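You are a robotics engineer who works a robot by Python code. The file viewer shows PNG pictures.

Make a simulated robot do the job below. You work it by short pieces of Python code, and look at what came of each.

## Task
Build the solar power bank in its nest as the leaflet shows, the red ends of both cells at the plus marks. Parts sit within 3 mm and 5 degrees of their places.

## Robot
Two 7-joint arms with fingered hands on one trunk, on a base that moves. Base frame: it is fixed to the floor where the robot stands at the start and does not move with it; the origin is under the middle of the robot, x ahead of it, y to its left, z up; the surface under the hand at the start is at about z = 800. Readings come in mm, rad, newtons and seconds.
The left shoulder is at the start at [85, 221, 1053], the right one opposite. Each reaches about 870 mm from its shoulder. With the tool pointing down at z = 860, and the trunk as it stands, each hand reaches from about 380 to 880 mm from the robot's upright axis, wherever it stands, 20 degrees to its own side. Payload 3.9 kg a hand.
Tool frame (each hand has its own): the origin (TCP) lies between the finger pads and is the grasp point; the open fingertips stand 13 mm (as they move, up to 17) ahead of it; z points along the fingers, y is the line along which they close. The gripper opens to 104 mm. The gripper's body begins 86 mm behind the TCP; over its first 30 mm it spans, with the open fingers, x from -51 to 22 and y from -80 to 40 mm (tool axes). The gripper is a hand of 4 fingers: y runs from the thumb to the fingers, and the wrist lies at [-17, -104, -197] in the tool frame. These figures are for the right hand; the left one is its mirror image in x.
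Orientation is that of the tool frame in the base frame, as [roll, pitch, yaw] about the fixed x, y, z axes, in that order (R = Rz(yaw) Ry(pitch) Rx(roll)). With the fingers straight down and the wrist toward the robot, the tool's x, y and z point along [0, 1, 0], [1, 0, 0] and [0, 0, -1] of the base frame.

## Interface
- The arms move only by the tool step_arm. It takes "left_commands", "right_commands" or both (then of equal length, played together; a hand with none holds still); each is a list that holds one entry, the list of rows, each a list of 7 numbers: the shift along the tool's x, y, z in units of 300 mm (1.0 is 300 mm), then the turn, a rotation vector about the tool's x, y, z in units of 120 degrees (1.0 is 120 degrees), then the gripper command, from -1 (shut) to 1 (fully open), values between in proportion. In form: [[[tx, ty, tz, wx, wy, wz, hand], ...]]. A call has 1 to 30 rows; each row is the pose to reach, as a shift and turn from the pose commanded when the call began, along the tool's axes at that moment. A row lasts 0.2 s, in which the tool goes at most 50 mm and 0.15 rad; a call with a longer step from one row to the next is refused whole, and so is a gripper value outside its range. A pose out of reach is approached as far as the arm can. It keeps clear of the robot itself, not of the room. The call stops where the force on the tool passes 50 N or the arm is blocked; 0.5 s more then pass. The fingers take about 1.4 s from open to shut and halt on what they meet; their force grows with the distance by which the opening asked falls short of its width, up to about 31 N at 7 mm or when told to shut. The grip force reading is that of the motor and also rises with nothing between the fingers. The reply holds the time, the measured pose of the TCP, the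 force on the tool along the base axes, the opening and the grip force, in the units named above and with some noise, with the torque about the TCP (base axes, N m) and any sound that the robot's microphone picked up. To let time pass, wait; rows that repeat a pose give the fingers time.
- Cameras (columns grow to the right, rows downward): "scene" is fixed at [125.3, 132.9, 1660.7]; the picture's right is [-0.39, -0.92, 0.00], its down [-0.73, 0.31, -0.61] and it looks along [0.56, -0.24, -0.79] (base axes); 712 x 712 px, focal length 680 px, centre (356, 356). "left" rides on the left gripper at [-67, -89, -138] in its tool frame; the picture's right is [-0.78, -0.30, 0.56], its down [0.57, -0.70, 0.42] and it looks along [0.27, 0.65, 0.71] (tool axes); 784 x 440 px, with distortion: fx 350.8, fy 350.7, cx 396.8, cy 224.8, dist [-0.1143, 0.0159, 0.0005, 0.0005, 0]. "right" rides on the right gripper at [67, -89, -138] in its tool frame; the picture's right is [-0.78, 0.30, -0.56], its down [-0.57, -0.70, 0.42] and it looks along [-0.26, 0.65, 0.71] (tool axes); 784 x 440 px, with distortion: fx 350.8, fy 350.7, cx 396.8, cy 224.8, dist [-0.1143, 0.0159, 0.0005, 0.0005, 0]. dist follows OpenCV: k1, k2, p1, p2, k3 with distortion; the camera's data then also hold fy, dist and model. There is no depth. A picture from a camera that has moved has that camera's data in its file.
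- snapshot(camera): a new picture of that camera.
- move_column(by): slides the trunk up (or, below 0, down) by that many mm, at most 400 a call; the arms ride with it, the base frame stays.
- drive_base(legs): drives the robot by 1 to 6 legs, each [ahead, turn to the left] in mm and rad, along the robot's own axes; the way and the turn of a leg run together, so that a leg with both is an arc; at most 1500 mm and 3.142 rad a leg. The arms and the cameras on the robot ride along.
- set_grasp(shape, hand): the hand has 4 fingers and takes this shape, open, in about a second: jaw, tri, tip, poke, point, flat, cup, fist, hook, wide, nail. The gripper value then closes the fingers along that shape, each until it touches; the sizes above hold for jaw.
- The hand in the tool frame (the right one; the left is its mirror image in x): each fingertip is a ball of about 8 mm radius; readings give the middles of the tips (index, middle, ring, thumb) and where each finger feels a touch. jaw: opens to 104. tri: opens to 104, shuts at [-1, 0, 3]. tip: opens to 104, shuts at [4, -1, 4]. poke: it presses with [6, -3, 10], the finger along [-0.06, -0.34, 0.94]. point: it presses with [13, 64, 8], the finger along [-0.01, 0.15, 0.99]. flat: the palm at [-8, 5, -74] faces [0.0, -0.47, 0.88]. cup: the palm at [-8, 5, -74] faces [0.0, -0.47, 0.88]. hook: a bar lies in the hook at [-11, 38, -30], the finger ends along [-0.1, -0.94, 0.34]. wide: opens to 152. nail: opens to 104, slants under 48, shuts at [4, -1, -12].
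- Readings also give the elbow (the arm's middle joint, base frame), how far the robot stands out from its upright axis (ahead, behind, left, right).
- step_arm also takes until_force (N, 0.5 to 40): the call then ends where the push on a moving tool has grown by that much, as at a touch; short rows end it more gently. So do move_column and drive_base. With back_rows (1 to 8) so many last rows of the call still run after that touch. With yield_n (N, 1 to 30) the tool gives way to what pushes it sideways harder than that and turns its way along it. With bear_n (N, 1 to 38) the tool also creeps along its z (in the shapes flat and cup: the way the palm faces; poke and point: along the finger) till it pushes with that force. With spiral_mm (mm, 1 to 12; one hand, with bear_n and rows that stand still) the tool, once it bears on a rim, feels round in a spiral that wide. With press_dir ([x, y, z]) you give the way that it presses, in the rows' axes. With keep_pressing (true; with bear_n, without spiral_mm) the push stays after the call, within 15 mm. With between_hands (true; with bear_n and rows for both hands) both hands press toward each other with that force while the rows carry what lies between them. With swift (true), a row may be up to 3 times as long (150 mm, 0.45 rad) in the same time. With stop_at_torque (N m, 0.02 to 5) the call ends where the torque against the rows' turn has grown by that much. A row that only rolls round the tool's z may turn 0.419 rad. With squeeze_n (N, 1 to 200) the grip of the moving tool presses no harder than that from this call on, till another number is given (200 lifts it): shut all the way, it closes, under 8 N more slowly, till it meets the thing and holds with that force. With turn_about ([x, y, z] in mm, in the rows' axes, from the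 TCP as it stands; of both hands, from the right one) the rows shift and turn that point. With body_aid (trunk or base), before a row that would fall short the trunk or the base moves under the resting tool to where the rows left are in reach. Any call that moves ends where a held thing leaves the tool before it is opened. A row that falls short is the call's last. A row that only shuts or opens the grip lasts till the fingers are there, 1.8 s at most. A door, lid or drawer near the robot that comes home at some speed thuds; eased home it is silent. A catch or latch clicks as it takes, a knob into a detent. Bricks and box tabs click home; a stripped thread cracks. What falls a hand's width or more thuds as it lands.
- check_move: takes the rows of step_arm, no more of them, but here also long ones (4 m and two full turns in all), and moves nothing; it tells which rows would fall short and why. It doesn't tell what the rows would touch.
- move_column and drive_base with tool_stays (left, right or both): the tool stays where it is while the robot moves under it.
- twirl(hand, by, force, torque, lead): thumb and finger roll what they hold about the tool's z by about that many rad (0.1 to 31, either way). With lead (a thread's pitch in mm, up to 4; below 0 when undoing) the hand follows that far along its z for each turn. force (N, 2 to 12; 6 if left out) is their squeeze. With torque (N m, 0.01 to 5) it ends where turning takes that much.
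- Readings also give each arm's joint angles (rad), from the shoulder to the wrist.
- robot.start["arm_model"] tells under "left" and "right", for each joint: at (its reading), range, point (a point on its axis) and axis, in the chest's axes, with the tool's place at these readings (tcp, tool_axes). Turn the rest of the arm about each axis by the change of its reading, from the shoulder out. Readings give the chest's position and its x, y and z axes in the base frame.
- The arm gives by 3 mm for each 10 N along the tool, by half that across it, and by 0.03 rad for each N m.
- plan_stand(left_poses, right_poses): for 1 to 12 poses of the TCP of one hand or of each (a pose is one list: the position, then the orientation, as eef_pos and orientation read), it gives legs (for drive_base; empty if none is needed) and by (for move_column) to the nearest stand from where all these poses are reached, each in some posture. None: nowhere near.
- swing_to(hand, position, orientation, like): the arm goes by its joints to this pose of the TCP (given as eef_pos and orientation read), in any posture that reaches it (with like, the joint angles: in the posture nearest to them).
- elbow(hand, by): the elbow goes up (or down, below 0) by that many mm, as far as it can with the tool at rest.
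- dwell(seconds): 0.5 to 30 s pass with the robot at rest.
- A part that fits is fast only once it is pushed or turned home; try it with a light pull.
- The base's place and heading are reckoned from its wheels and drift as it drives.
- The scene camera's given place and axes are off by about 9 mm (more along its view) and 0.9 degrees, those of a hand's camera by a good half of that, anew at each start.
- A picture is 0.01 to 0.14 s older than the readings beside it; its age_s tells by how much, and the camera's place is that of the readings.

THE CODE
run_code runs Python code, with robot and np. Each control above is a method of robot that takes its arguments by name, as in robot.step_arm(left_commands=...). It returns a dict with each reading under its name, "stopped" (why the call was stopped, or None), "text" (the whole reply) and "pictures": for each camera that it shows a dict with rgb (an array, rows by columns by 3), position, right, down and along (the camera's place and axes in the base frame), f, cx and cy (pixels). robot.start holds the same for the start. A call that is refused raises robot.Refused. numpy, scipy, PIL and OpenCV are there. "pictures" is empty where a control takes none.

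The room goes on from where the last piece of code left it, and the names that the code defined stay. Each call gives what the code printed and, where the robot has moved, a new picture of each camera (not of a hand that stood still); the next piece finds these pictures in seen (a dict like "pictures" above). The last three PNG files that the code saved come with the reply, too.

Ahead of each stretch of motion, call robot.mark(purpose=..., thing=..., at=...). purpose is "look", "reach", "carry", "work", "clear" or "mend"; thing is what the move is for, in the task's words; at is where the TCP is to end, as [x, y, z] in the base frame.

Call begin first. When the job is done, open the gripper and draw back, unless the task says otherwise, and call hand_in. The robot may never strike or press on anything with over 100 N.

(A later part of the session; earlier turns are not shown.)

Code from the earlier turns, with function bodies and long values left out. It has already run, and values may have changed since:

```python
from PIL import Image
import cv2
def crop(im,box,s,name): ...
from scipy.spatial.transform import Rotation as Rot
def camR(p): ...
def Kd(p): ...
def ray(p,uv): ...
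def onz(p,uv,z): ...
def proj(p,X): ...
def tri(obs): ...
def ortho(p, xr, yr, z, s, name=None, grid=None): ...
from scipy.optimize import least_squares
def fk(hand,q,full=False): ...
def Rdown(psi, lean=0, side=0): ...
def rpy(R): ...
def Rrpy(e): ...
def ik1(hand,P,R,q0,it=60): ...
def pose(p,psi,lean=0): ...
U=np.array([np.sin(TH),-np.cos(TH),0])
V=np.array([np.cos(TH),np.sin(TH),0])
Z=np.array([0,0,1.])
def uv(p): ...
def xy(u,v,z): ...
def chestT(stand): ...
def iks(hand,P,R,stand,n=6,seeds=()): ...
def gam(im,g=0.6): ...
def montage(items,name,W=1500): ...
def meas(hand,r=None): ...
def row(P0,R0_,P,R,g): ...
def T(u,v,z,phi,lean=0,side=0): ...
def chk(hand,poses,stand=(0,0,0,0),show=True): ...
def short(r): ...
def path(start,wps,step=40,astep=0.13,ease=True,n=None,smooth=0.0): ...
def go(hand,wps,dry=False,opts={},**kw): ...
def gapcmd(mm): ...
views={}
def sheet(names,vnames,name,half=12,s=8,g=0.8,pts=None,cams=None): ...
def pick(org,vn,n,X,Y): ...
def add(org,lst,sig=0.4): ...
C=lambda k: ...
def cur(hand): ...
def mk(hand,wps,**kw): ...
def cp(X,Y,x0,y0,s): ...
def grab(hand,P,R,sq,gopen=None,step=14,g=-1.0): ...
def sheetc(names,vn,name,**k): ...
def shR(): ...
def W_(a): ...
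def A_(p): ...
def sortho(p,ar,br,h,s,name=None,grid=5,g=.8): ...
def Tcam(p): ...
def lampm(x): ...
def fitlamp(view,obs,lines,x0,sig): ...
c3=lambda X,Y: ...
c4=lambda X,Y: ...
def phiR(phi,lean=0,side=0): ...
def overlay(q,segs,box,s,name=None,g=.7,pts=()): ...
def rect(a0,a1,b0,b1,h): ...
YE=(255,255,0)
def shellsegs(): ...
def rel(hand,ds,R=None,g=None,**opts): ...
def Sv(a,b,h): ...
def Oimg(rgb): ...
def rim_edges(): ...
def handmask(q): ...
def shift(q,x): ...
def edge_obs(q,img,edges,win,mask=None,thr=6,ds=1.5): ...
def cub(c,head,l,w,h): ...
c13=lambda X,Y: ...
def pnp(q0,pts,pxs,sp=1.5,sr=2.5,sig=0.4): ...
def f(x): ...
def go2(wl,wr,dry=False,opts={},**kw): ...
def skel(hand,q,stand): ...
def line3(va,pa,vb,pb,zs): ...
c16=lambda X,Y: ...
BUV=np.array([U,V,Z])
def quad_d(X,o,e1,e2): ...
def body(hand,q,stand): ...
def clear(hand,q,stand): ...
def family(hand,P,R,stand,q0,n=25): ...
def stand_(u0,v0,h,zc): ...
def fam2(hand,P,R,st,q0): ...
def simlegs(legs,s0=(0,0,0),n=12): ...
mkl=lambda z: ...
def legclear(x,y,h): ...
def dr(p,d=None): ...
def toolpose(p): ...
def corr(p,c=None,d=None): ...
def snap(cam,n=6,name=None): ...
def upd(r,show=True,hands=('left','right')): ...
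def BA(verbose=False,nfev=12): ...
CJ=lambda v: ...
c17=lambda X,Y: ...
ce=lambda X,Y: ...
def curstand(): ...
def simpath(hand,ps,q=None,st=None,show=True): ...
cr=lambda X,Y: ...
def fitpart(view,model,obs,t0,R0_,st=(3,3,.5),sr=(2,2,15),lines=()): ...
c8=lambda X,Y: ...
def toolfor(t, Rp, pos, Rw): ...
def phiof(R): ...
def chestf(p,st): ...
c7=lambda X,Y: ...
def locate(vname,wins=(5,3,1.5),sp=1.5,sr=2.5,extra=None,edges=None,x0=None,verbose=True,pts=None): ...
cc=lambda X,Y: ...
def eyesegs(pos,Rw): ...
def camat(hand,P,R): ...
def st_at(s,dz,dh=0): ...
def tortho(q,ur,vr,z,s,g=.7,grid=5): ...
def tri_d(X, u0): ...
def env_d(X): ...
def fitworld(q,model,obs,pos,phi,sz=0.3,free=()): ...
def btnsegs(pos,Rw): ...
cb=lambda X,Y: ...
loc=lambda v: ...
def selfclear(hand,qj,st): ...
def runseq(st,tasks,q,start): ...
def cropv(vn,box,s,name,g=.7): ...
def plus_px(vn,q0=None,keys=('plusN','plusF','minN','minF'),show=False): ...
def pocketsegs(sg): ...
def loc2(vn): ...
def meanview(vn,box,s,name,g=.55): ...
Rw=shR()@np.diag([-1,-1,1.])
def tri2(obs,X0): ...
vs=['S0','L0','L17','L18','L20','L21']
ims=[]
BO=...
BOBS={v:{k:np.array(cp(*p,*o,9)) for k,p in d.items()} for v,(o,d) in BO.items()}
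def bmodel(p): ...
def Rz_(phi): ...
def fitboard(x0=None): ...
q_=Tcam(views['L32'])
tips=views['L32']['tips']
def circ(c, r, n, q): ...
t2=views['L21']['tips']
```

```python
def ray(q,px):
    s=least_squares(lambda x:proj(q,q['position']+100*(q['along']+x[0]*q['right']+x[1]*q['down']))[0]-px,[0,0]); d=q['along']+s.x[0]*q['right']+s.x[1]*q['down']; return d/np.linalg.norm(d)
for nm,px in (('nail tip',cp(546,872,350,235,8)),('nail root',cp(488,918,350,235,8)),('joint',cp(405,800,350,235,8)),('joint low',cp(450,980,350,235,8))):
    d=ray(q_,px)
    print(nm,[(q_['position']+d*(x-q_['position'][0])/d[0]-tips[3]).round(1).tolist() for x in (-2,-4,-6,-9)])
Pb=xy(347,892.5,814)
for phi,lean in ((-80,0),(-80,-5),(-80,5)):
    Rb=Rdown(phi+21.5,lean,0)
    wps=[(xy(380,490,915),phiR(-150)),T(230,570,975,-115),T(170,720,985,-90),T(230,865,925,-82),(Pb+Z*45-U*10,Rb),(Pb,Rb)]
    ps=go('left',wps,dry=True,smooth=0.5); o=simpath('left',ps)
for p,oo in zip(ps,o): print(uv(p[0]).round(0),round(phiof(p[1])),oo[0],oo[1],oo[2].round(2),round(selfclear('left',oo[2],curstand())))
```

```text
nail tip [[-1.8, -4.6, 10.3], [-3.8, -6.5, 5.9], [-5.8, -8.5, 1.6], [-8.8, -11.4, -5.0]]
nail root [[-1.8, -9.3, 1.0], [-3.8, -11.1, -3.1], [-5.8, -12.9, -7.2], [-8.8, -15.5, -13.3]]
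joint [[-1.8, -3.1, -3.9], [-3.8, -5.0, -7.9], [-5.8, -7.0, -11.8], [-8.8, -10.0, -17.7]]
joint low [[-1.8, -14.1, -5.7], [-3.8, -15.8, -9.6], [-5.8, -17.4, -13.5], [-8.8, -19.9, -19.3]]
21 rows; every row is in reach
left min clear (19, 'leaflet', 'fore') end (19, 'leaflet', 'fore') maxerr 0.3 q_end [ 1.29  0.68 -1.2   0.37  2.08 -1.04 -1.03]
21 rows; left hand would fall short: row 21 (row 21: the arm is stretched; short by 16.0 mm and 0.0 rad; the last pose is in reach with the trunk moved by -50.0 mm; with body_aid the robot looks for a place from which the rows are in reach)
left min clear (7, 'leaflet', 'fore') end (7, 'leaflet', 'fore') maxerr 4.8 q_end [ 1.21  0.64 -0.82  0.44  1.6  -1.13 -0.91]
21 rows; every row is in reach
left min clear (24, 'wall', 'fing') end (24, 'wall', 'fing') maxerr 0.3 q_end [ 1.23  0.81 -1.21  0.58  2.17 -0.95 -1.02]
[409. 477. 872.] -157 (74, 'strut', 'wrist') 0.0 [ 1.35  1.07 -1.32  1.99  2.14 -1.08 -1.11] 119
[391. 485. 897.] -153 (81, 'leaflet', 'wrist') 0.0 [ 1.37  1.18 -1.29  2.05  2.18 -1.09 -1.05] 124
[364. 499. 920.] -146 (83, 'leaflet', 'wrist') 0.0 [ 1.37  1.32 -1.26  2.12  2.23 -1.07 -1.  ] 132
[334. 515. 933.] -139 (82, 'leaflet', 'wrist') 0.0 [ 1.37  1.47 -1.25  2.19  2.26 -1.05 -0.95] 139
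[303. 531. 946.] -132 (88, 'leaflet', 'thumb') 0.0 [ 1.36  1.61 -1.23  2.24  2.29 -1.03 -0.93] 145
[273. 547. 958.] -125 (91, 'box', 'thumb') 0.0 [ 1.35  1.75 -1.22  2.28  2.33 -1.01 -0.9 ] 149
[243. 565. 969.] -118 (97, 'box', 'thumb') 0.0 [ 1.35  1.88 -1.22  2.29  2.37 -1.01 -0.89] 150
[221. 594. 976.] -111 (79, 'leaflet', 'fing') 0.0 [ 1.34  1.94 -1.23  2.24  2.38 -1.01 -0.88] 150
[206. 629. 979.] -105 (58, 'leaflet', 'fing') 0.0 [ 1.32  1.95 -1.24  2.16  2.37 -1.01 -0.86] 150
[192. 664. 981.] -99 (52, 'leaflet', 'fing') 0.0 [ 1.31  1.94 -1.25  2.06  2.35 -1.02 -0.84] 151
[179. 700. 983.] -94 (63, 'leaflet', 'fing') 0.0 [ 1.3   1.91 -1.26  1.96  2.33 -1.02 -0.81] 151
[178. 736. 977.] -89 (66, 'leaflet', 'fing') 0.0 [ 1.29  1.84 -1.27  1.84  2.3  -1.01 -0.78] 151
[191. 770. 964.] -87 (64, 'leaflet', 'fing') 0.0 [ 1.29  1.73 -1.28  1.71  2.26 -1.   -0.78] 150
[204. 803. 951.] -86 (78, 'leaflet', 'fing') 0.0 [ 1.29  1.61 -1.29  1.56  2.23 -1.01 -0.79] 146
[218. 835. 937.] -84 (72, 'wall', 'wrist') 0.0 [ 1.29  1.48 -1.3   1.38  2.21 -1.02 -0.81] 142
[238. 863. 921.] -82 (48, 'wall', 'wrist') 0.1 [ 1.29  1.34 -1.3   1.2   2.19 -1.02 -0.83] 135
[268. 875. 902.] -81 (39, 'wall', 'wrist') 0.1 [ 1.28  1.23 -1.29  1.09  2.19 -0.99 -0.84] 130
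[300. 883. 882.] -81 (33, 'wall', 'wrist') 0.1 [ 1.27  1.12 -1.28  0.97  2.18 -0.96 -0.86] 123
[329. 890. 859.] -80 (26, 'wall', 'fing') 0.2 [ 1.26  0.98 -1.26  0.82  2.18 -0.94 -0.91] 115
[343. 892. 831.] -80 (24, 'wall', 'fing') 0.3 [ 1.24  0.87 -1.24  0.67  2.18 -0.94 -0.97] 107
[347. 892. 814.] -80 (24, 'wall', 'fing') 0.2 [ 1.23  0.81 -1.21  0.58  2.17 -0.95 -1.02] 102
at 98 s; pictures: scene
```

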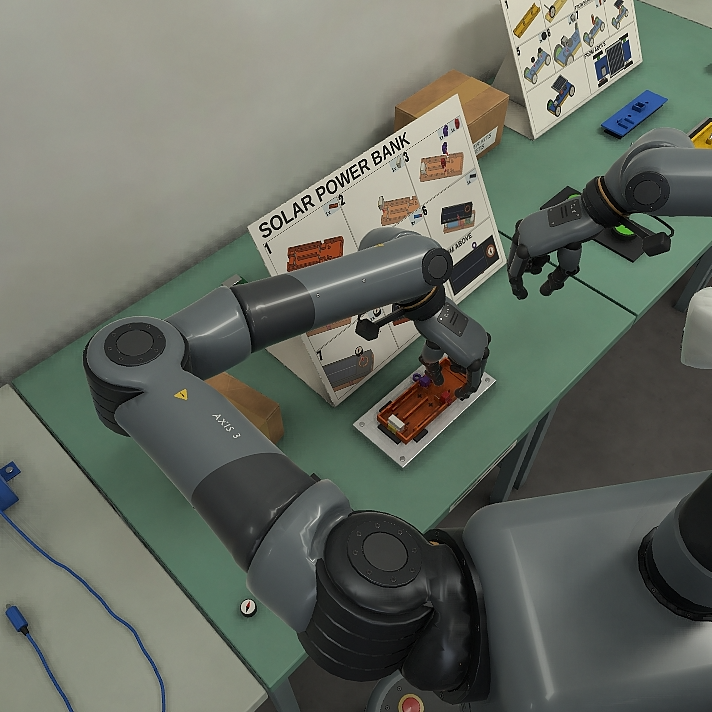

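```python
import itertools
def clear_all(hand,q,stand):
    X,Rr,Nm,pts=body(hand,q,stand); out={}
    for k,d in env_d(X).items():
        d=d-Rr; i=int(np.argmin(d)); out[k]=(round(float(d[i])),Nm[i])
    return out
st=curstand()
for dz in (0,-30):
  st2=(st[0],st[1],st[2],st[3]+dz)
  for lean,side in itertools.product((0,3),(-10,-5,0,5,10)):
    Rb=Rdown(-80+21.5,lean,side)
    wps=[(xy(380,490,915),phiR(-150)),T(230,570,975,-115),T(170,720,985,-90),T(230,865,925,-82),(Pb+Z*45-U*10,Rb),(Pb,Rb)]
    ps=mk('left',wps,smooth=0.5)[1]; o=simpath('left',ps,st=st2,show=False)
    print(dz,lean,side,'zaxis uv',(BUV@Rb[:,2]).round(2),clear_all('left',o[-1][2],st2),o[-1][1],o[-1][2].round(2))
```

```text
0 0 -10 zaxis uv [ 0.03 -0.17 -0.98] {'leaflet': (37, 'fore'), 'strut': (91, 'fing'), 'box': (90, 'elbow'), 'wall': (28, 'wrist')} 32.3 [ 1.07  0.72 -0.63  0.65  1.6  -1.24 -0.82]
0 0 -5 zaxis uv [ 0.02 -0.09 -1.  ] {'leaflet': (30, 'fore'), 'strut': (104, 'fing'), 'box': (100, 'elbow'), 'wall': (25, 'wrist')} 19.4 [ 1.13  0.69 -0.68  0.55  1.61 -1.18 -0.89]
0 0 0 zaxis uv [ 0.  0. -1.] {'leaflet': (19, 'fore'), 'strut': (112, 'fore'), 'box': (107, 'cam'), 'wall': (23, 'fing')} 0.3 [ 1.29  0.68 -1.2   0.37  2.08 -1.04 -1.03]
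0 0 5 zaxis uv [-0.02  0.09 -1.  ] {'leaflet': (24, 'fore'), 'strut': (100, 'wrist'), 'box': (98, 'cam'), 'wall': (28, 'fing')} 0.0 [ 1.25  0.88 -1.33  0.78  2.06 -0.84 -0.86]
0 0 10 zaxis uv [-0.03  0.17 -0.98] {'leaflet': (18, 'fore'), 'strut': (79, 'wrist'), 'box': (89, 'cam'), 'wall': (34, 'fing')} 0.0 [ 1.25  0.96 -1.4   0.97  1.97 -0.71 -0.76]
0 3 -10 zaxis uv [ 0.08 -0.16 -0.98] {'leaflet': (28, 'fore'), 'strut': (98, 'fing'), 'box': (101, 'cam'), 'wall': (25, 'wrist')} 32.0 [ 1.25  0.58 -0.57  0.22  1.61 -1.26 -1.06]
0 3 -5 zaxis uv [ 0.07 -0.08 -0.99] {'leaflet': (37, 'fore'), 'strut': (109, 'fing'), 'box': (101, 'cam'), 'wall': (23, 'wrist')} 13.9 [ 1.13  0.67 -0.61  0.49  1.6  -1.17 -0.96]
0 3 0 zaxis uv [ 0.05  0.01 -1.  ] {'leaflet': (34, 'fore'), 'strut': (116, 'fing'), 'box': (99, 'cam'), 'wall': (24, 'fing')} 0.3 [ 1.25  0.77 -1.22  0.53  2.15 -0.97 -1.01]
0 3 5 zaxis uv [ 0.04  0.09 -0.99] {'leaflet': (33, 'fore'), 'strut': (106, 'wrist'), 'box': (89, 'cam'), 'wall': (29, 'fing')} 0.0 [ 1.23  0.91 -1.3   0.82  2.09 -0.81 -0.9 ]
0 3 10 zaxis uv [ 0.02  0.18 -0.98] {'leaflet': (26, 'fore'), 'strut': (86, 'wrist'), 'box': (80, 'cam'), 'wall': (35, 'fing')} 0.0 [ 1.23  0.99 -1.37  0.99  2.01 -0.68 -0.81]
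-30 0 -10 zaxis uv [ 0.03 -0.17 -0.98] {'leaflet': (18, 'fore'), 'strut': (98, 'fing'), 'box': (108, 'cam'), 'wall': (22, 'wrist')} 28.8 [ 1.33  0.58 -0.64  0.17  1.6  -1.31 -1.03]
-30 0 -5 zaxis uv [ 0.02 -0.09 -1.  ] {'leaflet': (32, 'fore'), 'strut': (111, 'fing'), 'box': (85, 'elbow'), 'wall': (19, 'wrist')} 11.0 [ 1.18  0.69 -0.67  0.51  1.6  -1.22 -0.89]
-30 0 0 zaxis uv [ 0.  0. -1.] {'leaflet': (29, 'fore'), 'strut': (115, 'cam'), 'box': (107, 'cam'), 'wall': (23, 'fing')} 0.1 [ 1.3   0.8  -1.25  0.59  2.09 -1.02 -0.92]
-30 0 5 zaxis uv [-0.02  0.09 -1.  ] {'leaflet': (27, 'fore'), 'strut': (98, 'wrist'), 'box': (98, 'cam'), 'wall': (28, 'fing')} 0.0 [ 1.28  0.93 -1.32  0.85  2.03 -0.87 -0.81]
-30 0 10 zaxis uv [-0.03  0.17 -0.98] {'leaflet': (21, 'fore'), 'strut': (78, 'wrist'), 'box': (89, 'cam'), 'wall': (34, 'fing')} 0.0 [ 1.28  1.01 -1.38  1.02  1.94 -0.75 -0.71]
-30 3 -10 zaxis uv [ 0.08 -0.16 -0.98] {'leaflet': (32, 'fore'), 'strut': (104, 'fing'), 'box': (104, 'cam'), 'wall': (18, 'wrist')} 26.8 [ 1.27  0.61 -0.58  0.26  1.61 -1.29 -1.01]
-30 3 -5 zaxis uv [ 0.07 -0.08 -0.99] {'leaflet': (38, 'fore'), 'strut': (117, 'fing'), 'box': (89, 'elbow'), 'wall': (17, 'wrist')} 4.8 [ 1.19  0.67 -0.6   0.44  1.6  -1.21 -0.96]
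-30 3 0 zaxis uv [ 0.05  0.01 -1.  ] {'leaflet': (40, 'fore'), 'strut': (116, 'fing'), 'box': (99, 'cam'), 'wall': (24, 'fing')} 0.1 [ 1.28  0.85 -1.24  0.66  2.13 -0.97 -0.93]
-30 3 5 zaxis uv [ 0.04  0.09 -0.99] {'leaflet': (35, 'fore'), 'strut': (104, 'wrist'), 'box': (89, 'cam'), 'wall': (29, 'fing')} 0.0 [ 1.26  0.96 -1.3   0.89  2.07 -0.83 -0.84]
-30 3 10 zaxis uv [ 0.02  0.18 -0.98] {'leaflet': (28, 'wrist'), 'strut': (85, 'wrist'), 'box': (80, 'cam'), 'wall': (35, 'fing')} 0.0 [ 1.26  1.03 -1.35  1.05  1.98 -0.71 -0.75]
at 98 s; pictures: none, as the robot has not moved
```

```python
Rb=Rdown(-80+21.5,2,4)
ctr=xy(347.3,892.7,810.3)           # middle of the housing at ball height
Pb=ctr-Rb@np.array([-4.4,-1.0,3.5])
robot.mark(purpose='reach',thing='circuit board',at=list(map(float,Pb)))
g=gapcmd(44)
wps=[(xy(380,490,915),phiR(-150)),T(228,570,975,-115)+(g,),T(168,720,985,-90),T(230,860,925,-82),(Pb+Z*50-U*14,Rb),(Pb+Z*26,Rb)]
ps=go('left',wps,dry=True,smooth=0.5); o=simpath('left',ps)
r=go('left',wps,smooth=0.5)
snap('left',6,'L33'); snap('right',6,'R20'); print(r['left_elbow'] if 'left_elbow' in r else '', r.get('chest'))
```

```text
20 rows; every row is in reach
left min clear (23, 'wall', 'fing') end (23, 'wall', 'fing') maxerr 0.1 q_end [ 1.28  0.9  -1.3   0.77  2.09 -0.88 -0.89]
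t 102.3 stopped: None
left xyz [963.5  -1.8 839.4] uvz [354.8 895.8 839.4] phi -80.6 zaxis [ 0.08  0.01 -1.  ] F [0.7, 0.6, -0.9] gap 42.5 gf 0.1
  > left joints allow a turn about the tool's z of: [0.0, -0.349]
   cam-derived uvz [348.04 895.04 839.4 ] shell [-48.11 401.96  13.88] phi -80.29 [0.0745, 0.0123, -0.9971] tips [[-9.0, 29.0, 3.6], [10.7, -2.8, -46.1], [30.1, -6.4, -54.5], [0.5, -30.9, 3.2]] q [1.285, 0.909, -1.323, 0.789, 2.1, -0.874, -0.871]
[568.3, 135.7, 1107.2] None
at 102 s; pictures: scene, left
```

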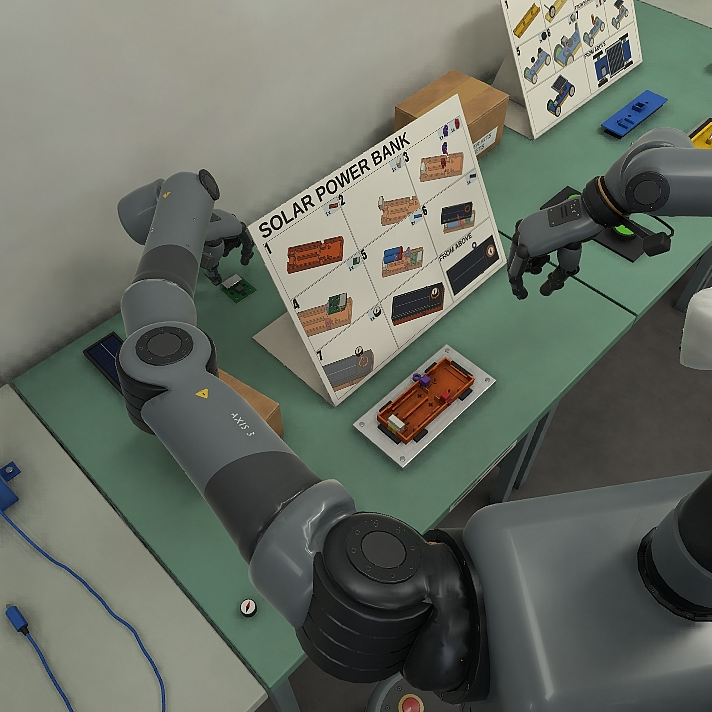

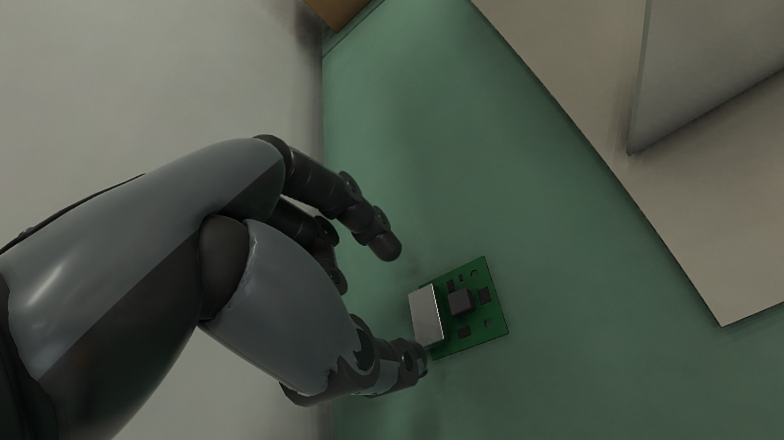

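```python
cropv('L33',(400,245,520,370),9,'c1.png',g=.5)
qr=locate('R20')
c=proj(qr,W_((17.7,0,0)))[0]; x0,y0=int(c[0])-55,int(c[1])-45
overlay(qr,shellsegs()+btnsegs(W_((18,-19.7,7.2)),Rw)[:2]+eyesegs(W_((18,19.7,7.2)),shR())[:1],(x0,y0,x0+110,y0+90),10,'c2.png');
```

```text
R20 n 357 rms px 0.55 ptres [] dx [ 1.32 -1.73  0.56 -1.62 -1.45  1.32] tool in shell [157.01 -41.24 145.41] read [154.78 -41.93 144.78]
at 102 s; pictures: c1.png, c2.png
```

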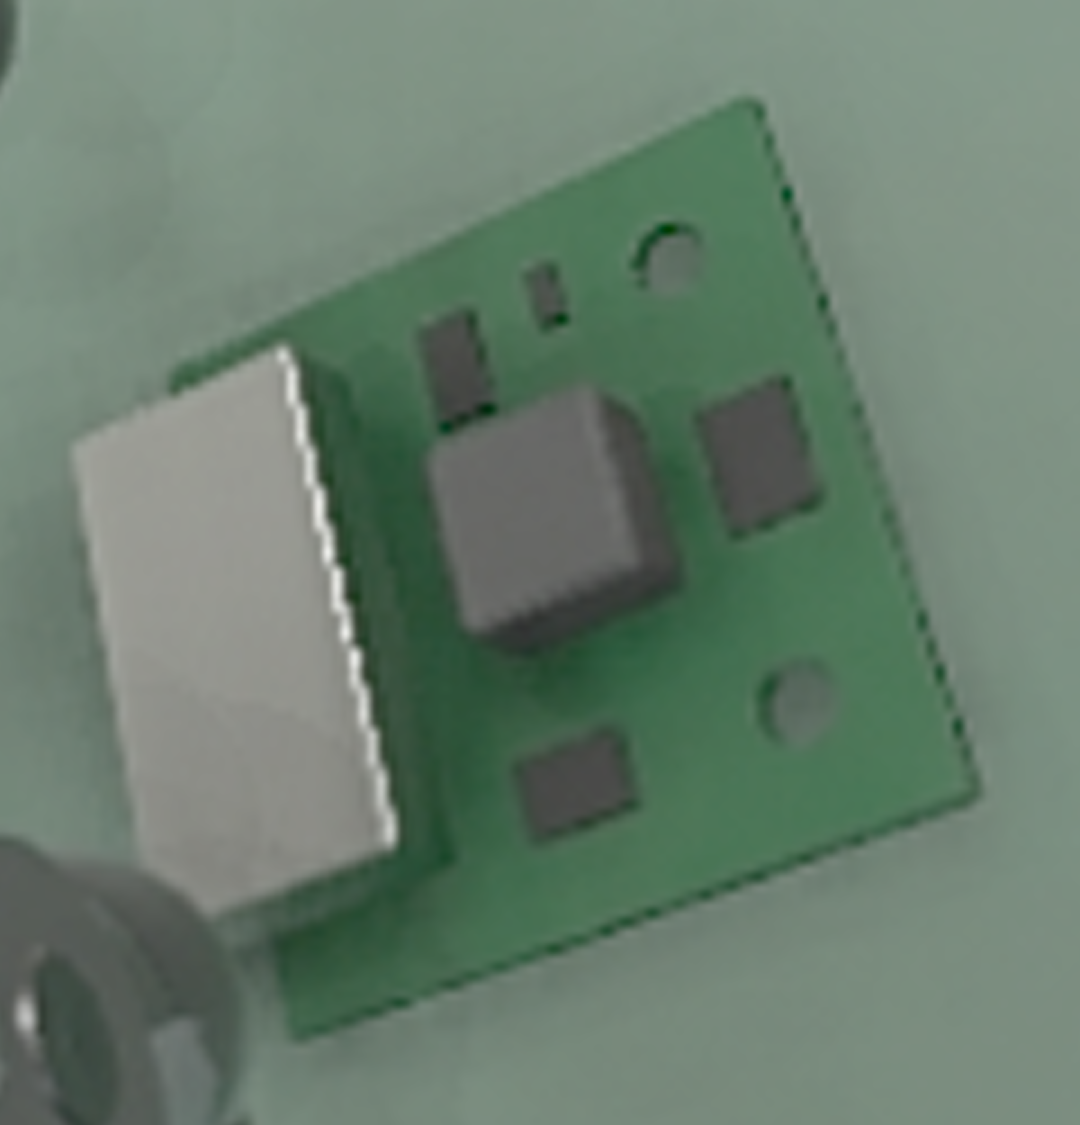

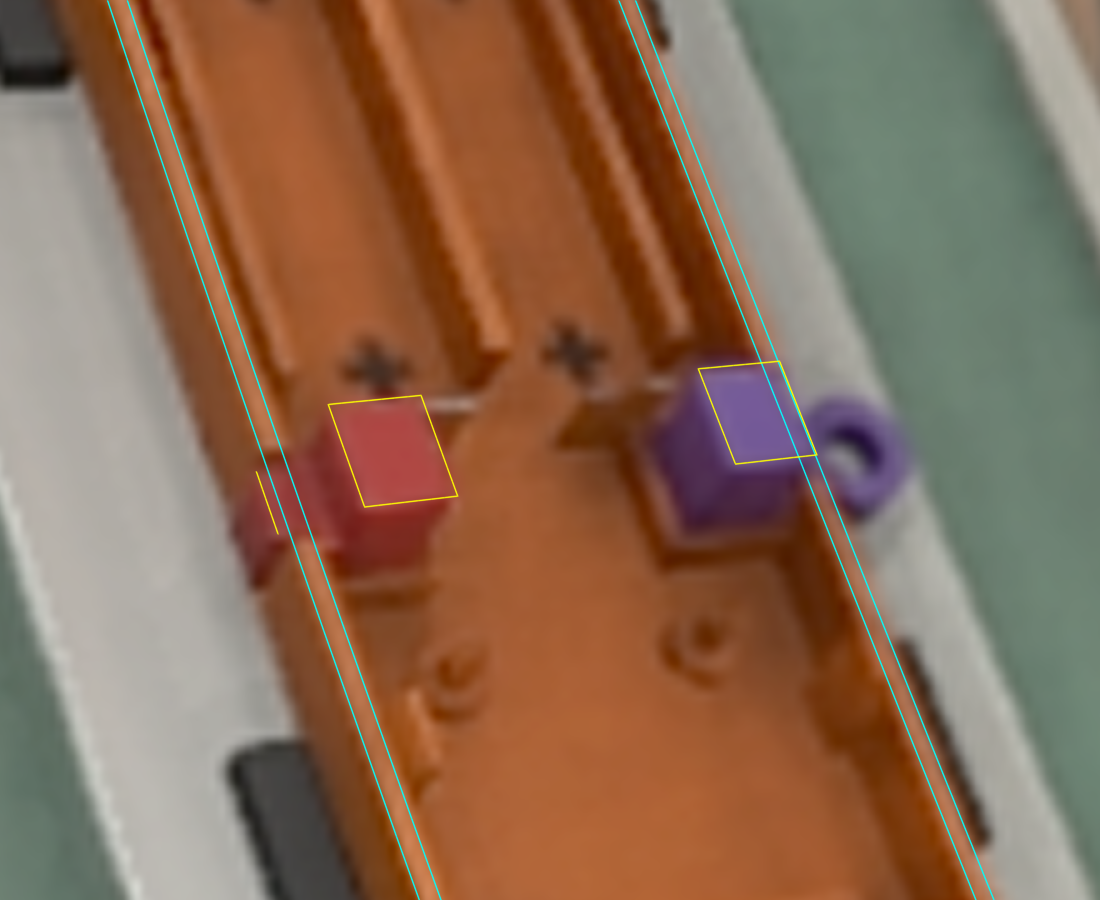

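```python
BOBS['L33']={k:np.array(cp(*p,400,245,9)) for k,p in dict(bNL=(977,790),bNR=(754,93),bFL=(295,1031),bFR=(167,374),hNL=(398,846),hNR=(285,342),hFR=(71,446),oL=(796,702),oR=(668,260),cNL=(643,563),cNR=(592,383),cFL=(470,632),cFR=(425,452)).items()}
xb=fitboard()
BRD=bmodel([22,-8,36,16,22.3,39,7,5,5.3,15.3,7,14])
for sz in (0.05,5):
    tw,Rw_,ph=fitworld(C('L33'),BRD,BOBS['L33'],xy(347,862,801.6),0,sz=sz)
def brdsegs(pos,R):
    m={k:pos+R@np.array(v,float) for k,v in BRD.items()}
    cir=lambda c:[pos+R@(np.array(c)+2.4*np.array([np.cos(t),np.sin(t),0])) for t in np.linspace(0,2*np.pi,17)]
    return [(YE,[m[k] for k in ('bNL','bNR','bFR','bFL','bNL')]),(YE,[m[k] for k in ('hNL','hNR','hFR','hFL','hNL')]),(YE,[m[k] for k in ('cNL','cNR','cFR','cFL','cNL')]),(YE,cir(BRD['oL'])),(YE,cir(BRD['oR']))]
overlay(C('L33'),brdsegs(tw,Rw_),(400,245,520,370),8,'c1.png',g=.5);
```

```text
pose [346.6  862.3   -0.91] [0.69 0.69 0.18]
{'w': (21.8, 0.1), 'yn': (-8.2, 0.2), 'yf': (35.5, 0.2), 'hw': (16.0, 0.1), 'hn': (22.4, 0.2), 'hf': (39.2, 0.3), 'hz': (7.1, 0.3), 'cw': (5.5, 0.1), 'cn': (4.4, 0.2), 'cf': (15.3, 0.2), 'cz': (6.6, 0.2), 'ox': (14.0, 0.1)}
rms 0.7740289841949719
pos [345.72 861.99 801.6 ] phi -1.0 res [ 1.1  0.5  0.1 -1.2 -1.   2.5 -0.6 -0.3  1.4  0.2  2.2 -0.3  1.7 -0.7  1.9 -0.   1.2 -0.5 -5.  -1.7 -3.3  2.5 -0.6 -2.8  1.1  1.8 -0.1]
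pos [345.92 862.19 801.14] phi -1.0 res [ 0.8  0.3 -0.1 -0.9 -0.8  2.2 -0.4 -0.2  1.5 -0.   2.4 -0.2  2.  -0.7  1.7 -0.1  1.1 -0.3 -5.1 -1.7 -3.4  2.6 -0.5 -2.8  1.1  1.9 -0.1]
at 102 s; pictures: c1.png
```

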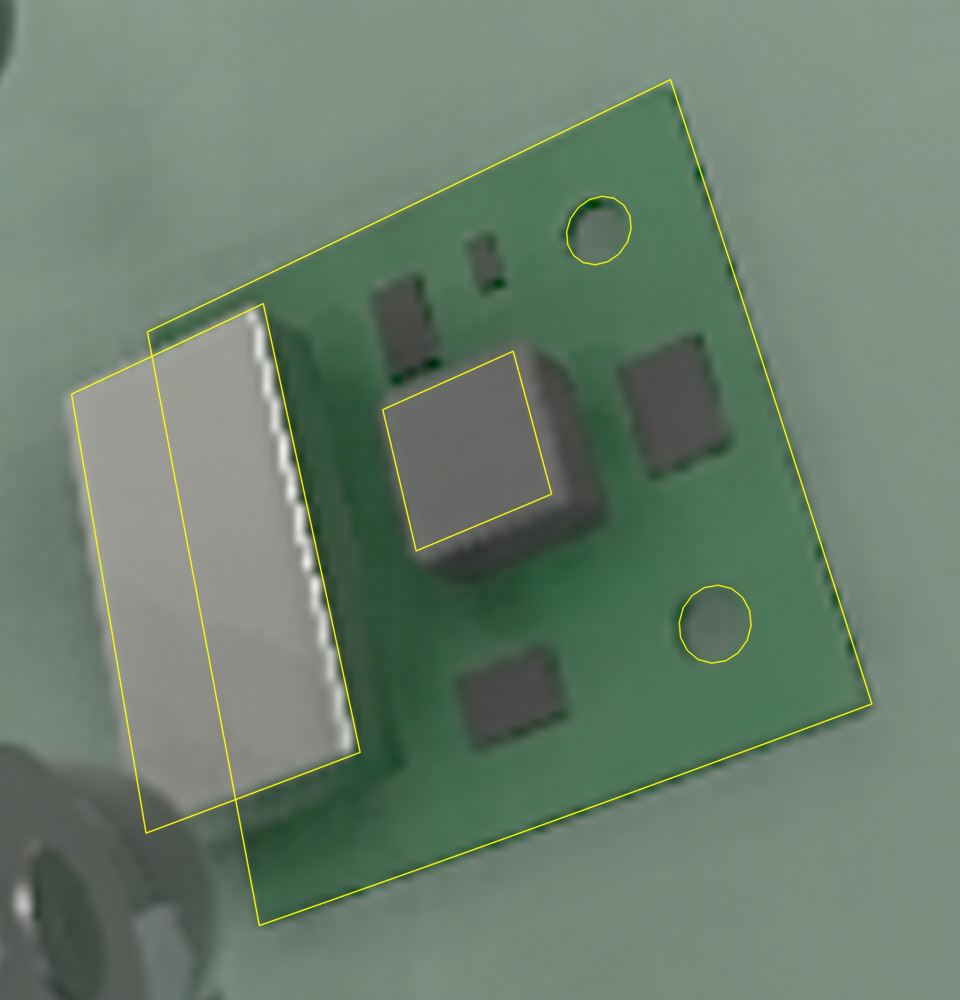

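```python
BRD=bmodel([22,-8,36,16,22.7,39.5,7,5.6,4.2,15.5,6.8,14])
tw,Rw_,ph=fitworld(C('L33'),BRD,BOBS['L33'],xy(347,862,801.6),0,sz=0.3)
Rb=Rdown(ph-90+11.5+21.5,0.5,4)
ctr=tw+Rw_@np.array([0,30.3,8.5]); Pb=ctr-Rb@np.array([-4.25,-0.5,3.2]); print(uv(Pb))
P0,R0_=cur('left'); d=Pb-P0; dxy=d*[1,1,0]
Rm=R0_@Rot.from_rotvec(Rot.from_matrix(R0_.T@Rb).as_rotvec()*0.6).as_matrix()
r=rel('left',[dxy*0.6-Z*5,dxy-Z*10,dxy-Z*15,dxy-Z*20,d+Z*3,d+Z*1,d-Z*1,d-Z*2.5],R=[Rm]+[Rb]*7,until_force=2.0)
snap('left',6,'L34')
overlay(C('L34'),brdsegs(tw,Rw_),(350,220,510,380),6,'c1.png',g=.5);
```

```text
pos [345.9  862.24 801.26] phi -1.1 res [ 0.3  0.5 -0.3 -0.9 -1.4  2.1 -0.7 -0.4 -0.3  0.5  0.9  0.2  0.3 -0.2  1.3 -0.   0.8 -0.3 -0.7 -0.9 -0.2 -0.9 -0.7 -0.2  0.   0.2 -1.1]
[346.22 896.57 813.25]
t 104.6 stopped: stopped in row 8 (left hand): the force on the tool changed by as much as was asked; the commanded pose now lies on the row's line, as far along as the tool got
left xyz [967.5   1.4 812.9] uvz [353.29 900.69 812.9 ] phi -80.1 zaxis [ 0.07  0.03 -1.  ] F [0.2, 0.1, 0.8] gap 42.8 gf 0.0
  > left_touch: [-, -, -, [-3.3, -35.5, 12.5]]
  > left joints allow a turn about the tool's z of: [0.0, -0.349]
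  > stopped in row 8 (left hand): the force on the tool changed by as much as was asked; the commanded pose now lies on the row's line, as far along as the tool got
   cam-derived uvz [345.55 897.84 814.41] shell [-50.59 404.77 -11.11] phi -79.80 [0.0644, 0.0278, -0.9975] tips [[-9.0, 29.0, 3.6], [10.7, -2.8, -46.1], [30.1, -6.4, -54.5], [0.5, -30.9, 3.2]] q [1.258, 0.819, -1.288, 0.651, 2.082, -0.894, -0.93]
at 105 s; pictures: scene, left, c1.png
```

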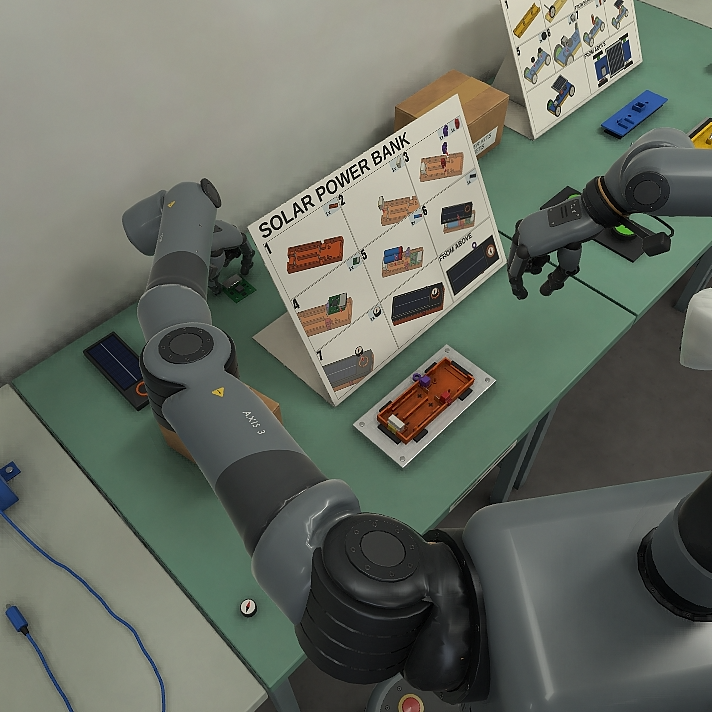

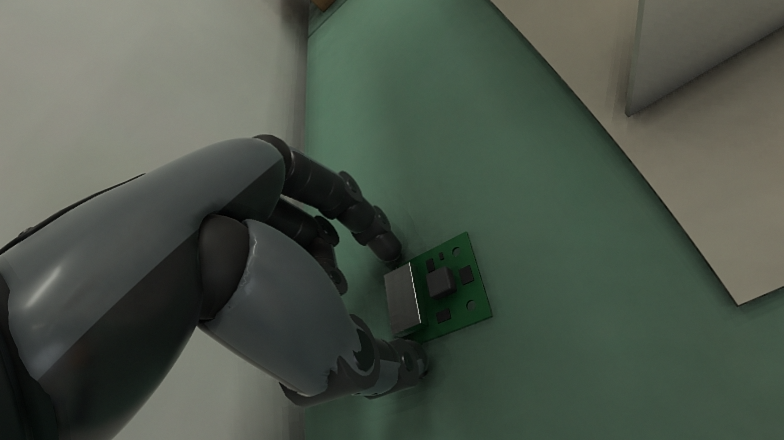

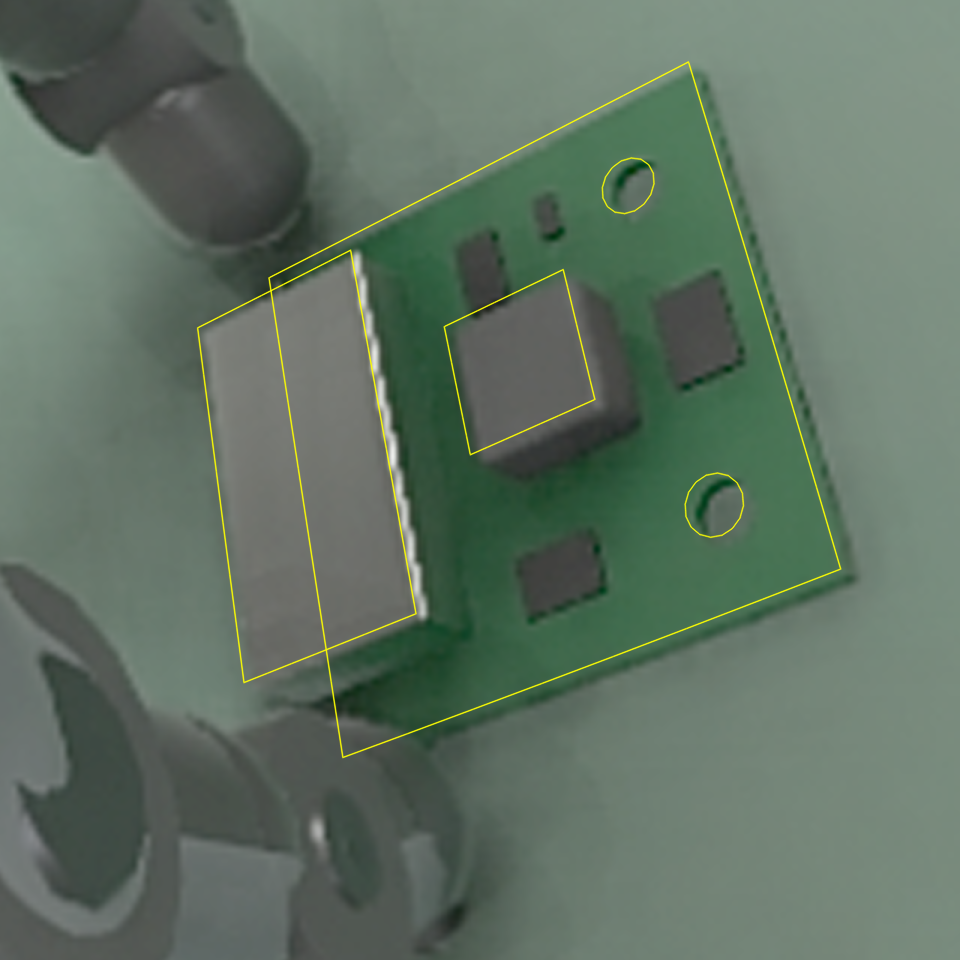

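```python
o34={k:np.array(cp(*p,350,220,6)) for k,p in dict(bNL=(851,573),bNR=(701,66),hNL=(427,620),hNR=(360,252),hFR=(200,331),hFL=(250,686),oL=(722,510),oR=(637,189)).items()}
tw,Rw_,ph=fitworld(C('L34'),BRD,o34,xy(347,862,801.6),0,sz=1)
P,R=toolpose(views['L34'])
for tp in ((-9,29,3.6),(0.5,-30.9,3.2),(-8.5,21.2,3.4),(0,-22.1,2.9)):
    print(Rw_.T@(P+R@np.array(tp)-tw))
```

```text
pos [345.14 861.51 801.35] phi -1.2 res [ 0.2  0.7 -0.9 -0.6 -1.  -0.4 -0.6  0.2  1.4 -0.2  0.3  0.4  0.6  0.   0.1 -0.2 -0.3]
[29.84 33.59  9.15]
[-30.75  30.86   9.59]
[22.1  32.51  9.3 ]
[-22.02  32.11   9.94]
at 105 s; pictures: none, as the robot has not moved
```

```python
d=Rw_@np.array([0,-1.6,0])
r=rel('left',[d,d,d],g=[gapcmd(40),-1,-1],squeeze_n=7)
snap('left',6,'L35')
overlay(C('L35'),brdsegs(tw,Rw_),(350,220,510,380),6,'c1.png',g=.5);
```

```text
t 105.6 stopped: None
left xyz [966.    2.3 814.4] uvz [351.9  899.63 814.4 ] phi -80.1 zaxis [ 0.07  0.03 -1.  ] F [-0.5, 1.0, 1.2] gap 29.6 gf 6.9
  > left_mean force: [0.07, 0.07, 0.55]
  > left_touch: [[-7.4, 16.3, 5.5], -, -, [0.0, -15.4, 7.0]]
  > right_mean force: [0.03, -0.03, -0.01]
  > left joints allow a turn about the tool's z of: [0.0, -0.349]
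   cam-derived uvz [345.71 897.16 814.63] shell [-50.43 404.09 -10.9 ] phi -79.93 [0.066, 0.0266, -0.9975] tips [[-9.4, 21.1, 4.2], [10.8, -3.8, -51.3], [29.2, -6.3, -60.1], [0.0, -21.2, 2.0]] q [1.257, 0.838, -1.295, 0.684, 2.082, -0.885, -0.915]
at 106 s; pictures: scene, left, c1.png
```

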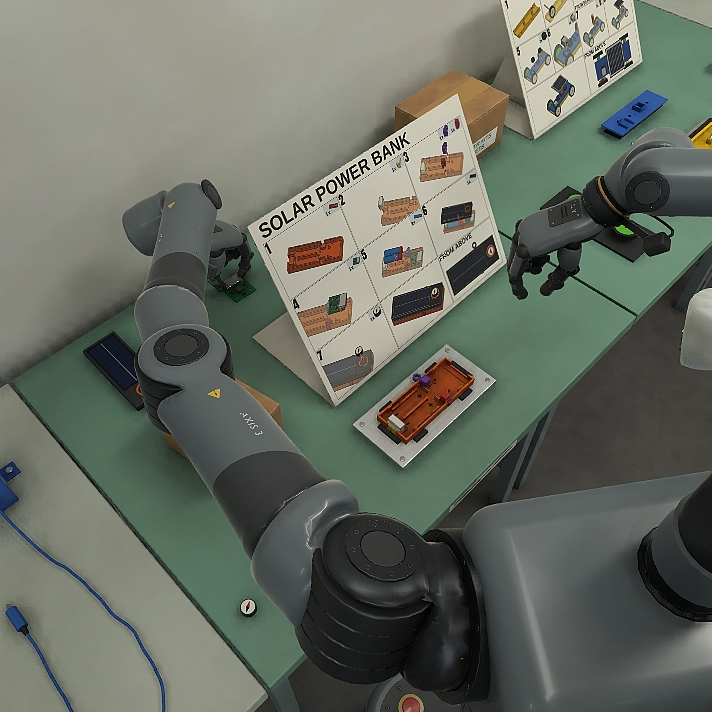

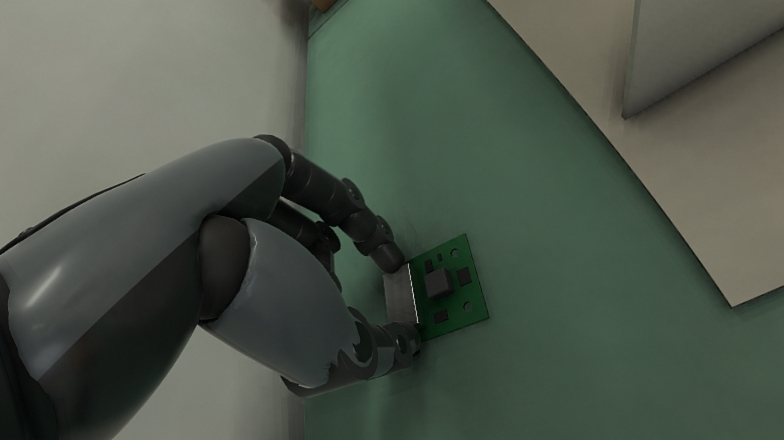

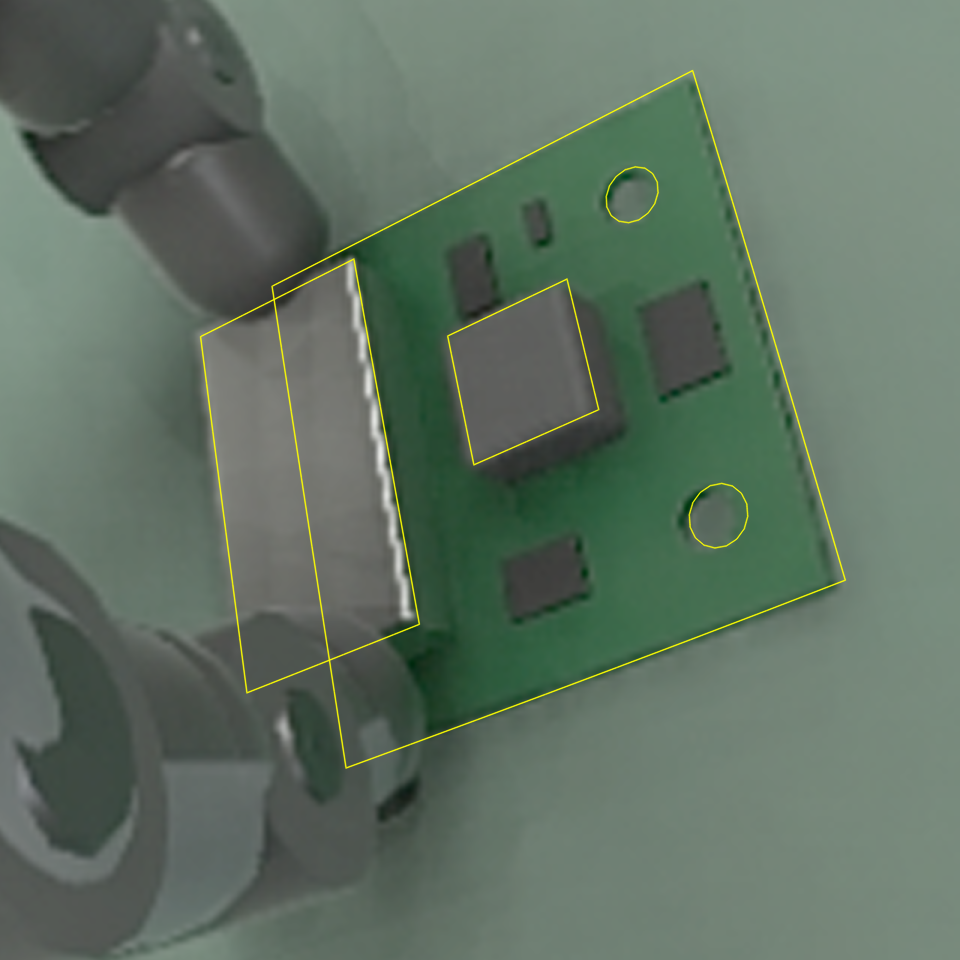

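```python
robot.mark(purpose='mend',thing='circuit board',at=list(map(float,cur('left')[0]-Z*2)))
Rb2=Rdown(ph-90+11.7+21.5,2.5,4)
P0,R0_=cur('left'); ctr=tw+Rw_@np.array([0,30.6,8.5]); d=(ctr-Rb2@np.array([-4.4,-0.5,3.2])-P0)*[1,1,0]; print(d)
g=gapcmd(37)
r=rel('left',[d*0,d*0.5,d-Z*1,d-Z*2.5,d-Z*4,d-Z*5.5],R=[R0_,Rb2,Rb2,Rb2,Rb2,Rb2],g=g,until_force=3.5)
```

```text
[-0.95 -0.03 -0.  ]
t 107.9 stopped: stopped in row 5 (left hand): the force on the tool changed by as much as was asked; the commanded pose now lies on the row's line, as far along as the tool got
left xyz [965.5   1.5 814.8] uvz [352.46 898.87 814.8 ] phi -80.2 zaxis [ 0.08  0.   -1.  ] F [-0.3, -0.4, 1.0] gap 38.3 gf 0.0
  > left_touch: [-, -, -, [-3.9, -31.2, 12.4]]
  > left joints allow a turn about the tool's z of: [0.0, -0.349]
  > stopped in row 5 (left hand): the force on the tool changed by as much as was asked; the commanded pose now lies on the row's line, as far along as the tool got
   cam-derived uvz [345.59 897.14 814.21] shell [-50.55 404.07 -11.32] phi -79.85 [0.0812, 0.002, -0.9967] tips [[-9.3, 25.8, 3.6], [11.6, -3.1, -45.7], [29.9, -6.4, -54.3], [0.1, -27.5, 3.3]] q [1.237, 0.869, -1.283, 0.737, 2.093, -0.853, -0.916]
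at 108 s; pictures: scene, left
```

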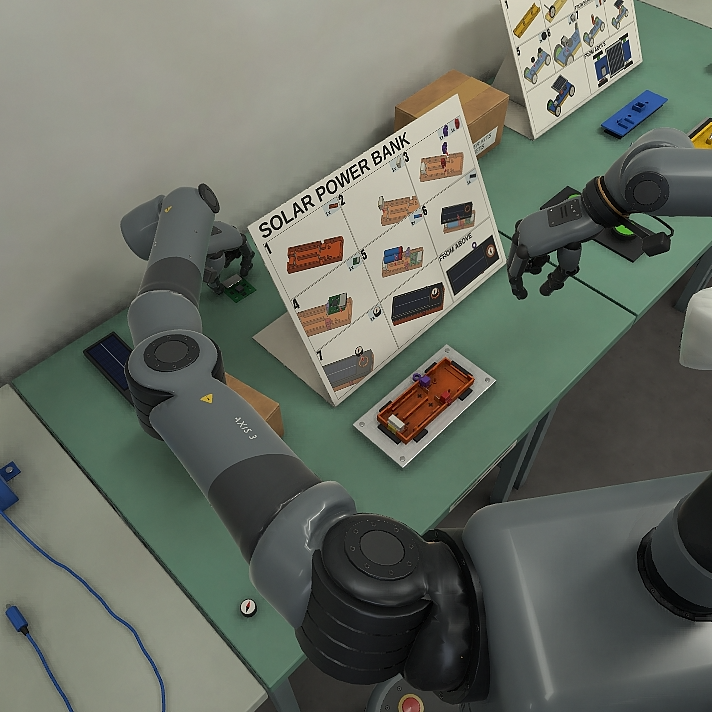

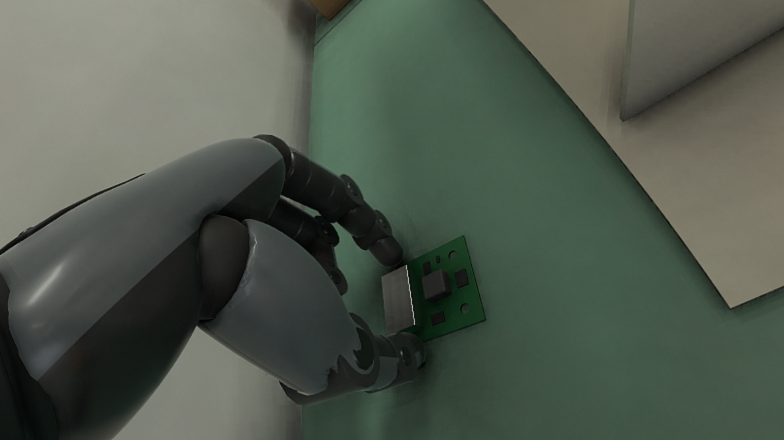

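```python
z=np.zeros(3)
r=rel('left',[z]*6,g=[g,g,g,g,-1,-1],squeeze_n=6,bear_n=4)
snap('left',6,'L36')
overlay(C('L36'),brdsegs(tw,Rw_),(350,220,510,380),6,'c1.png',g=.5);
```

```text
t 110.0 stopped: None
left xyz [965.1   1.2 814.4] uvz [352.59 898.39 814.4 ] phi -80.0 zaxis [ 0.08 -0.   -1.  ] F [0.2, 1.8, 4.1] gap 29.5 gf 6.2
  > left_mean force: [-0.69, 0.29, 3.36]
  > left_touch: [[-7.2, 15.2, 5.2], -, -, [-2.5, -19.3, 8.0]]
  > right_mean force: [-0.17, 0.06, 0.01]
  > left joints allow a turn about the tool's z of: [0.0, -0.349]
   cam-derived uvz [345.66 896.78 813.94] shell [-50.49 403.7  -11.58] phi -79.79 [0.0816, 0.002, -0.9967] tips [[-9.3, 20.4, 3.9], [11.4, -3.1, -51.6], [30.1, -7.2, -59.2], [0.2, -23.4, 2.8]] q [1.236, 0.866, -1.279, 0.733, 2.091, -0.853, -0.916]
at 110 s; pictures: scene, left, c1.png
```

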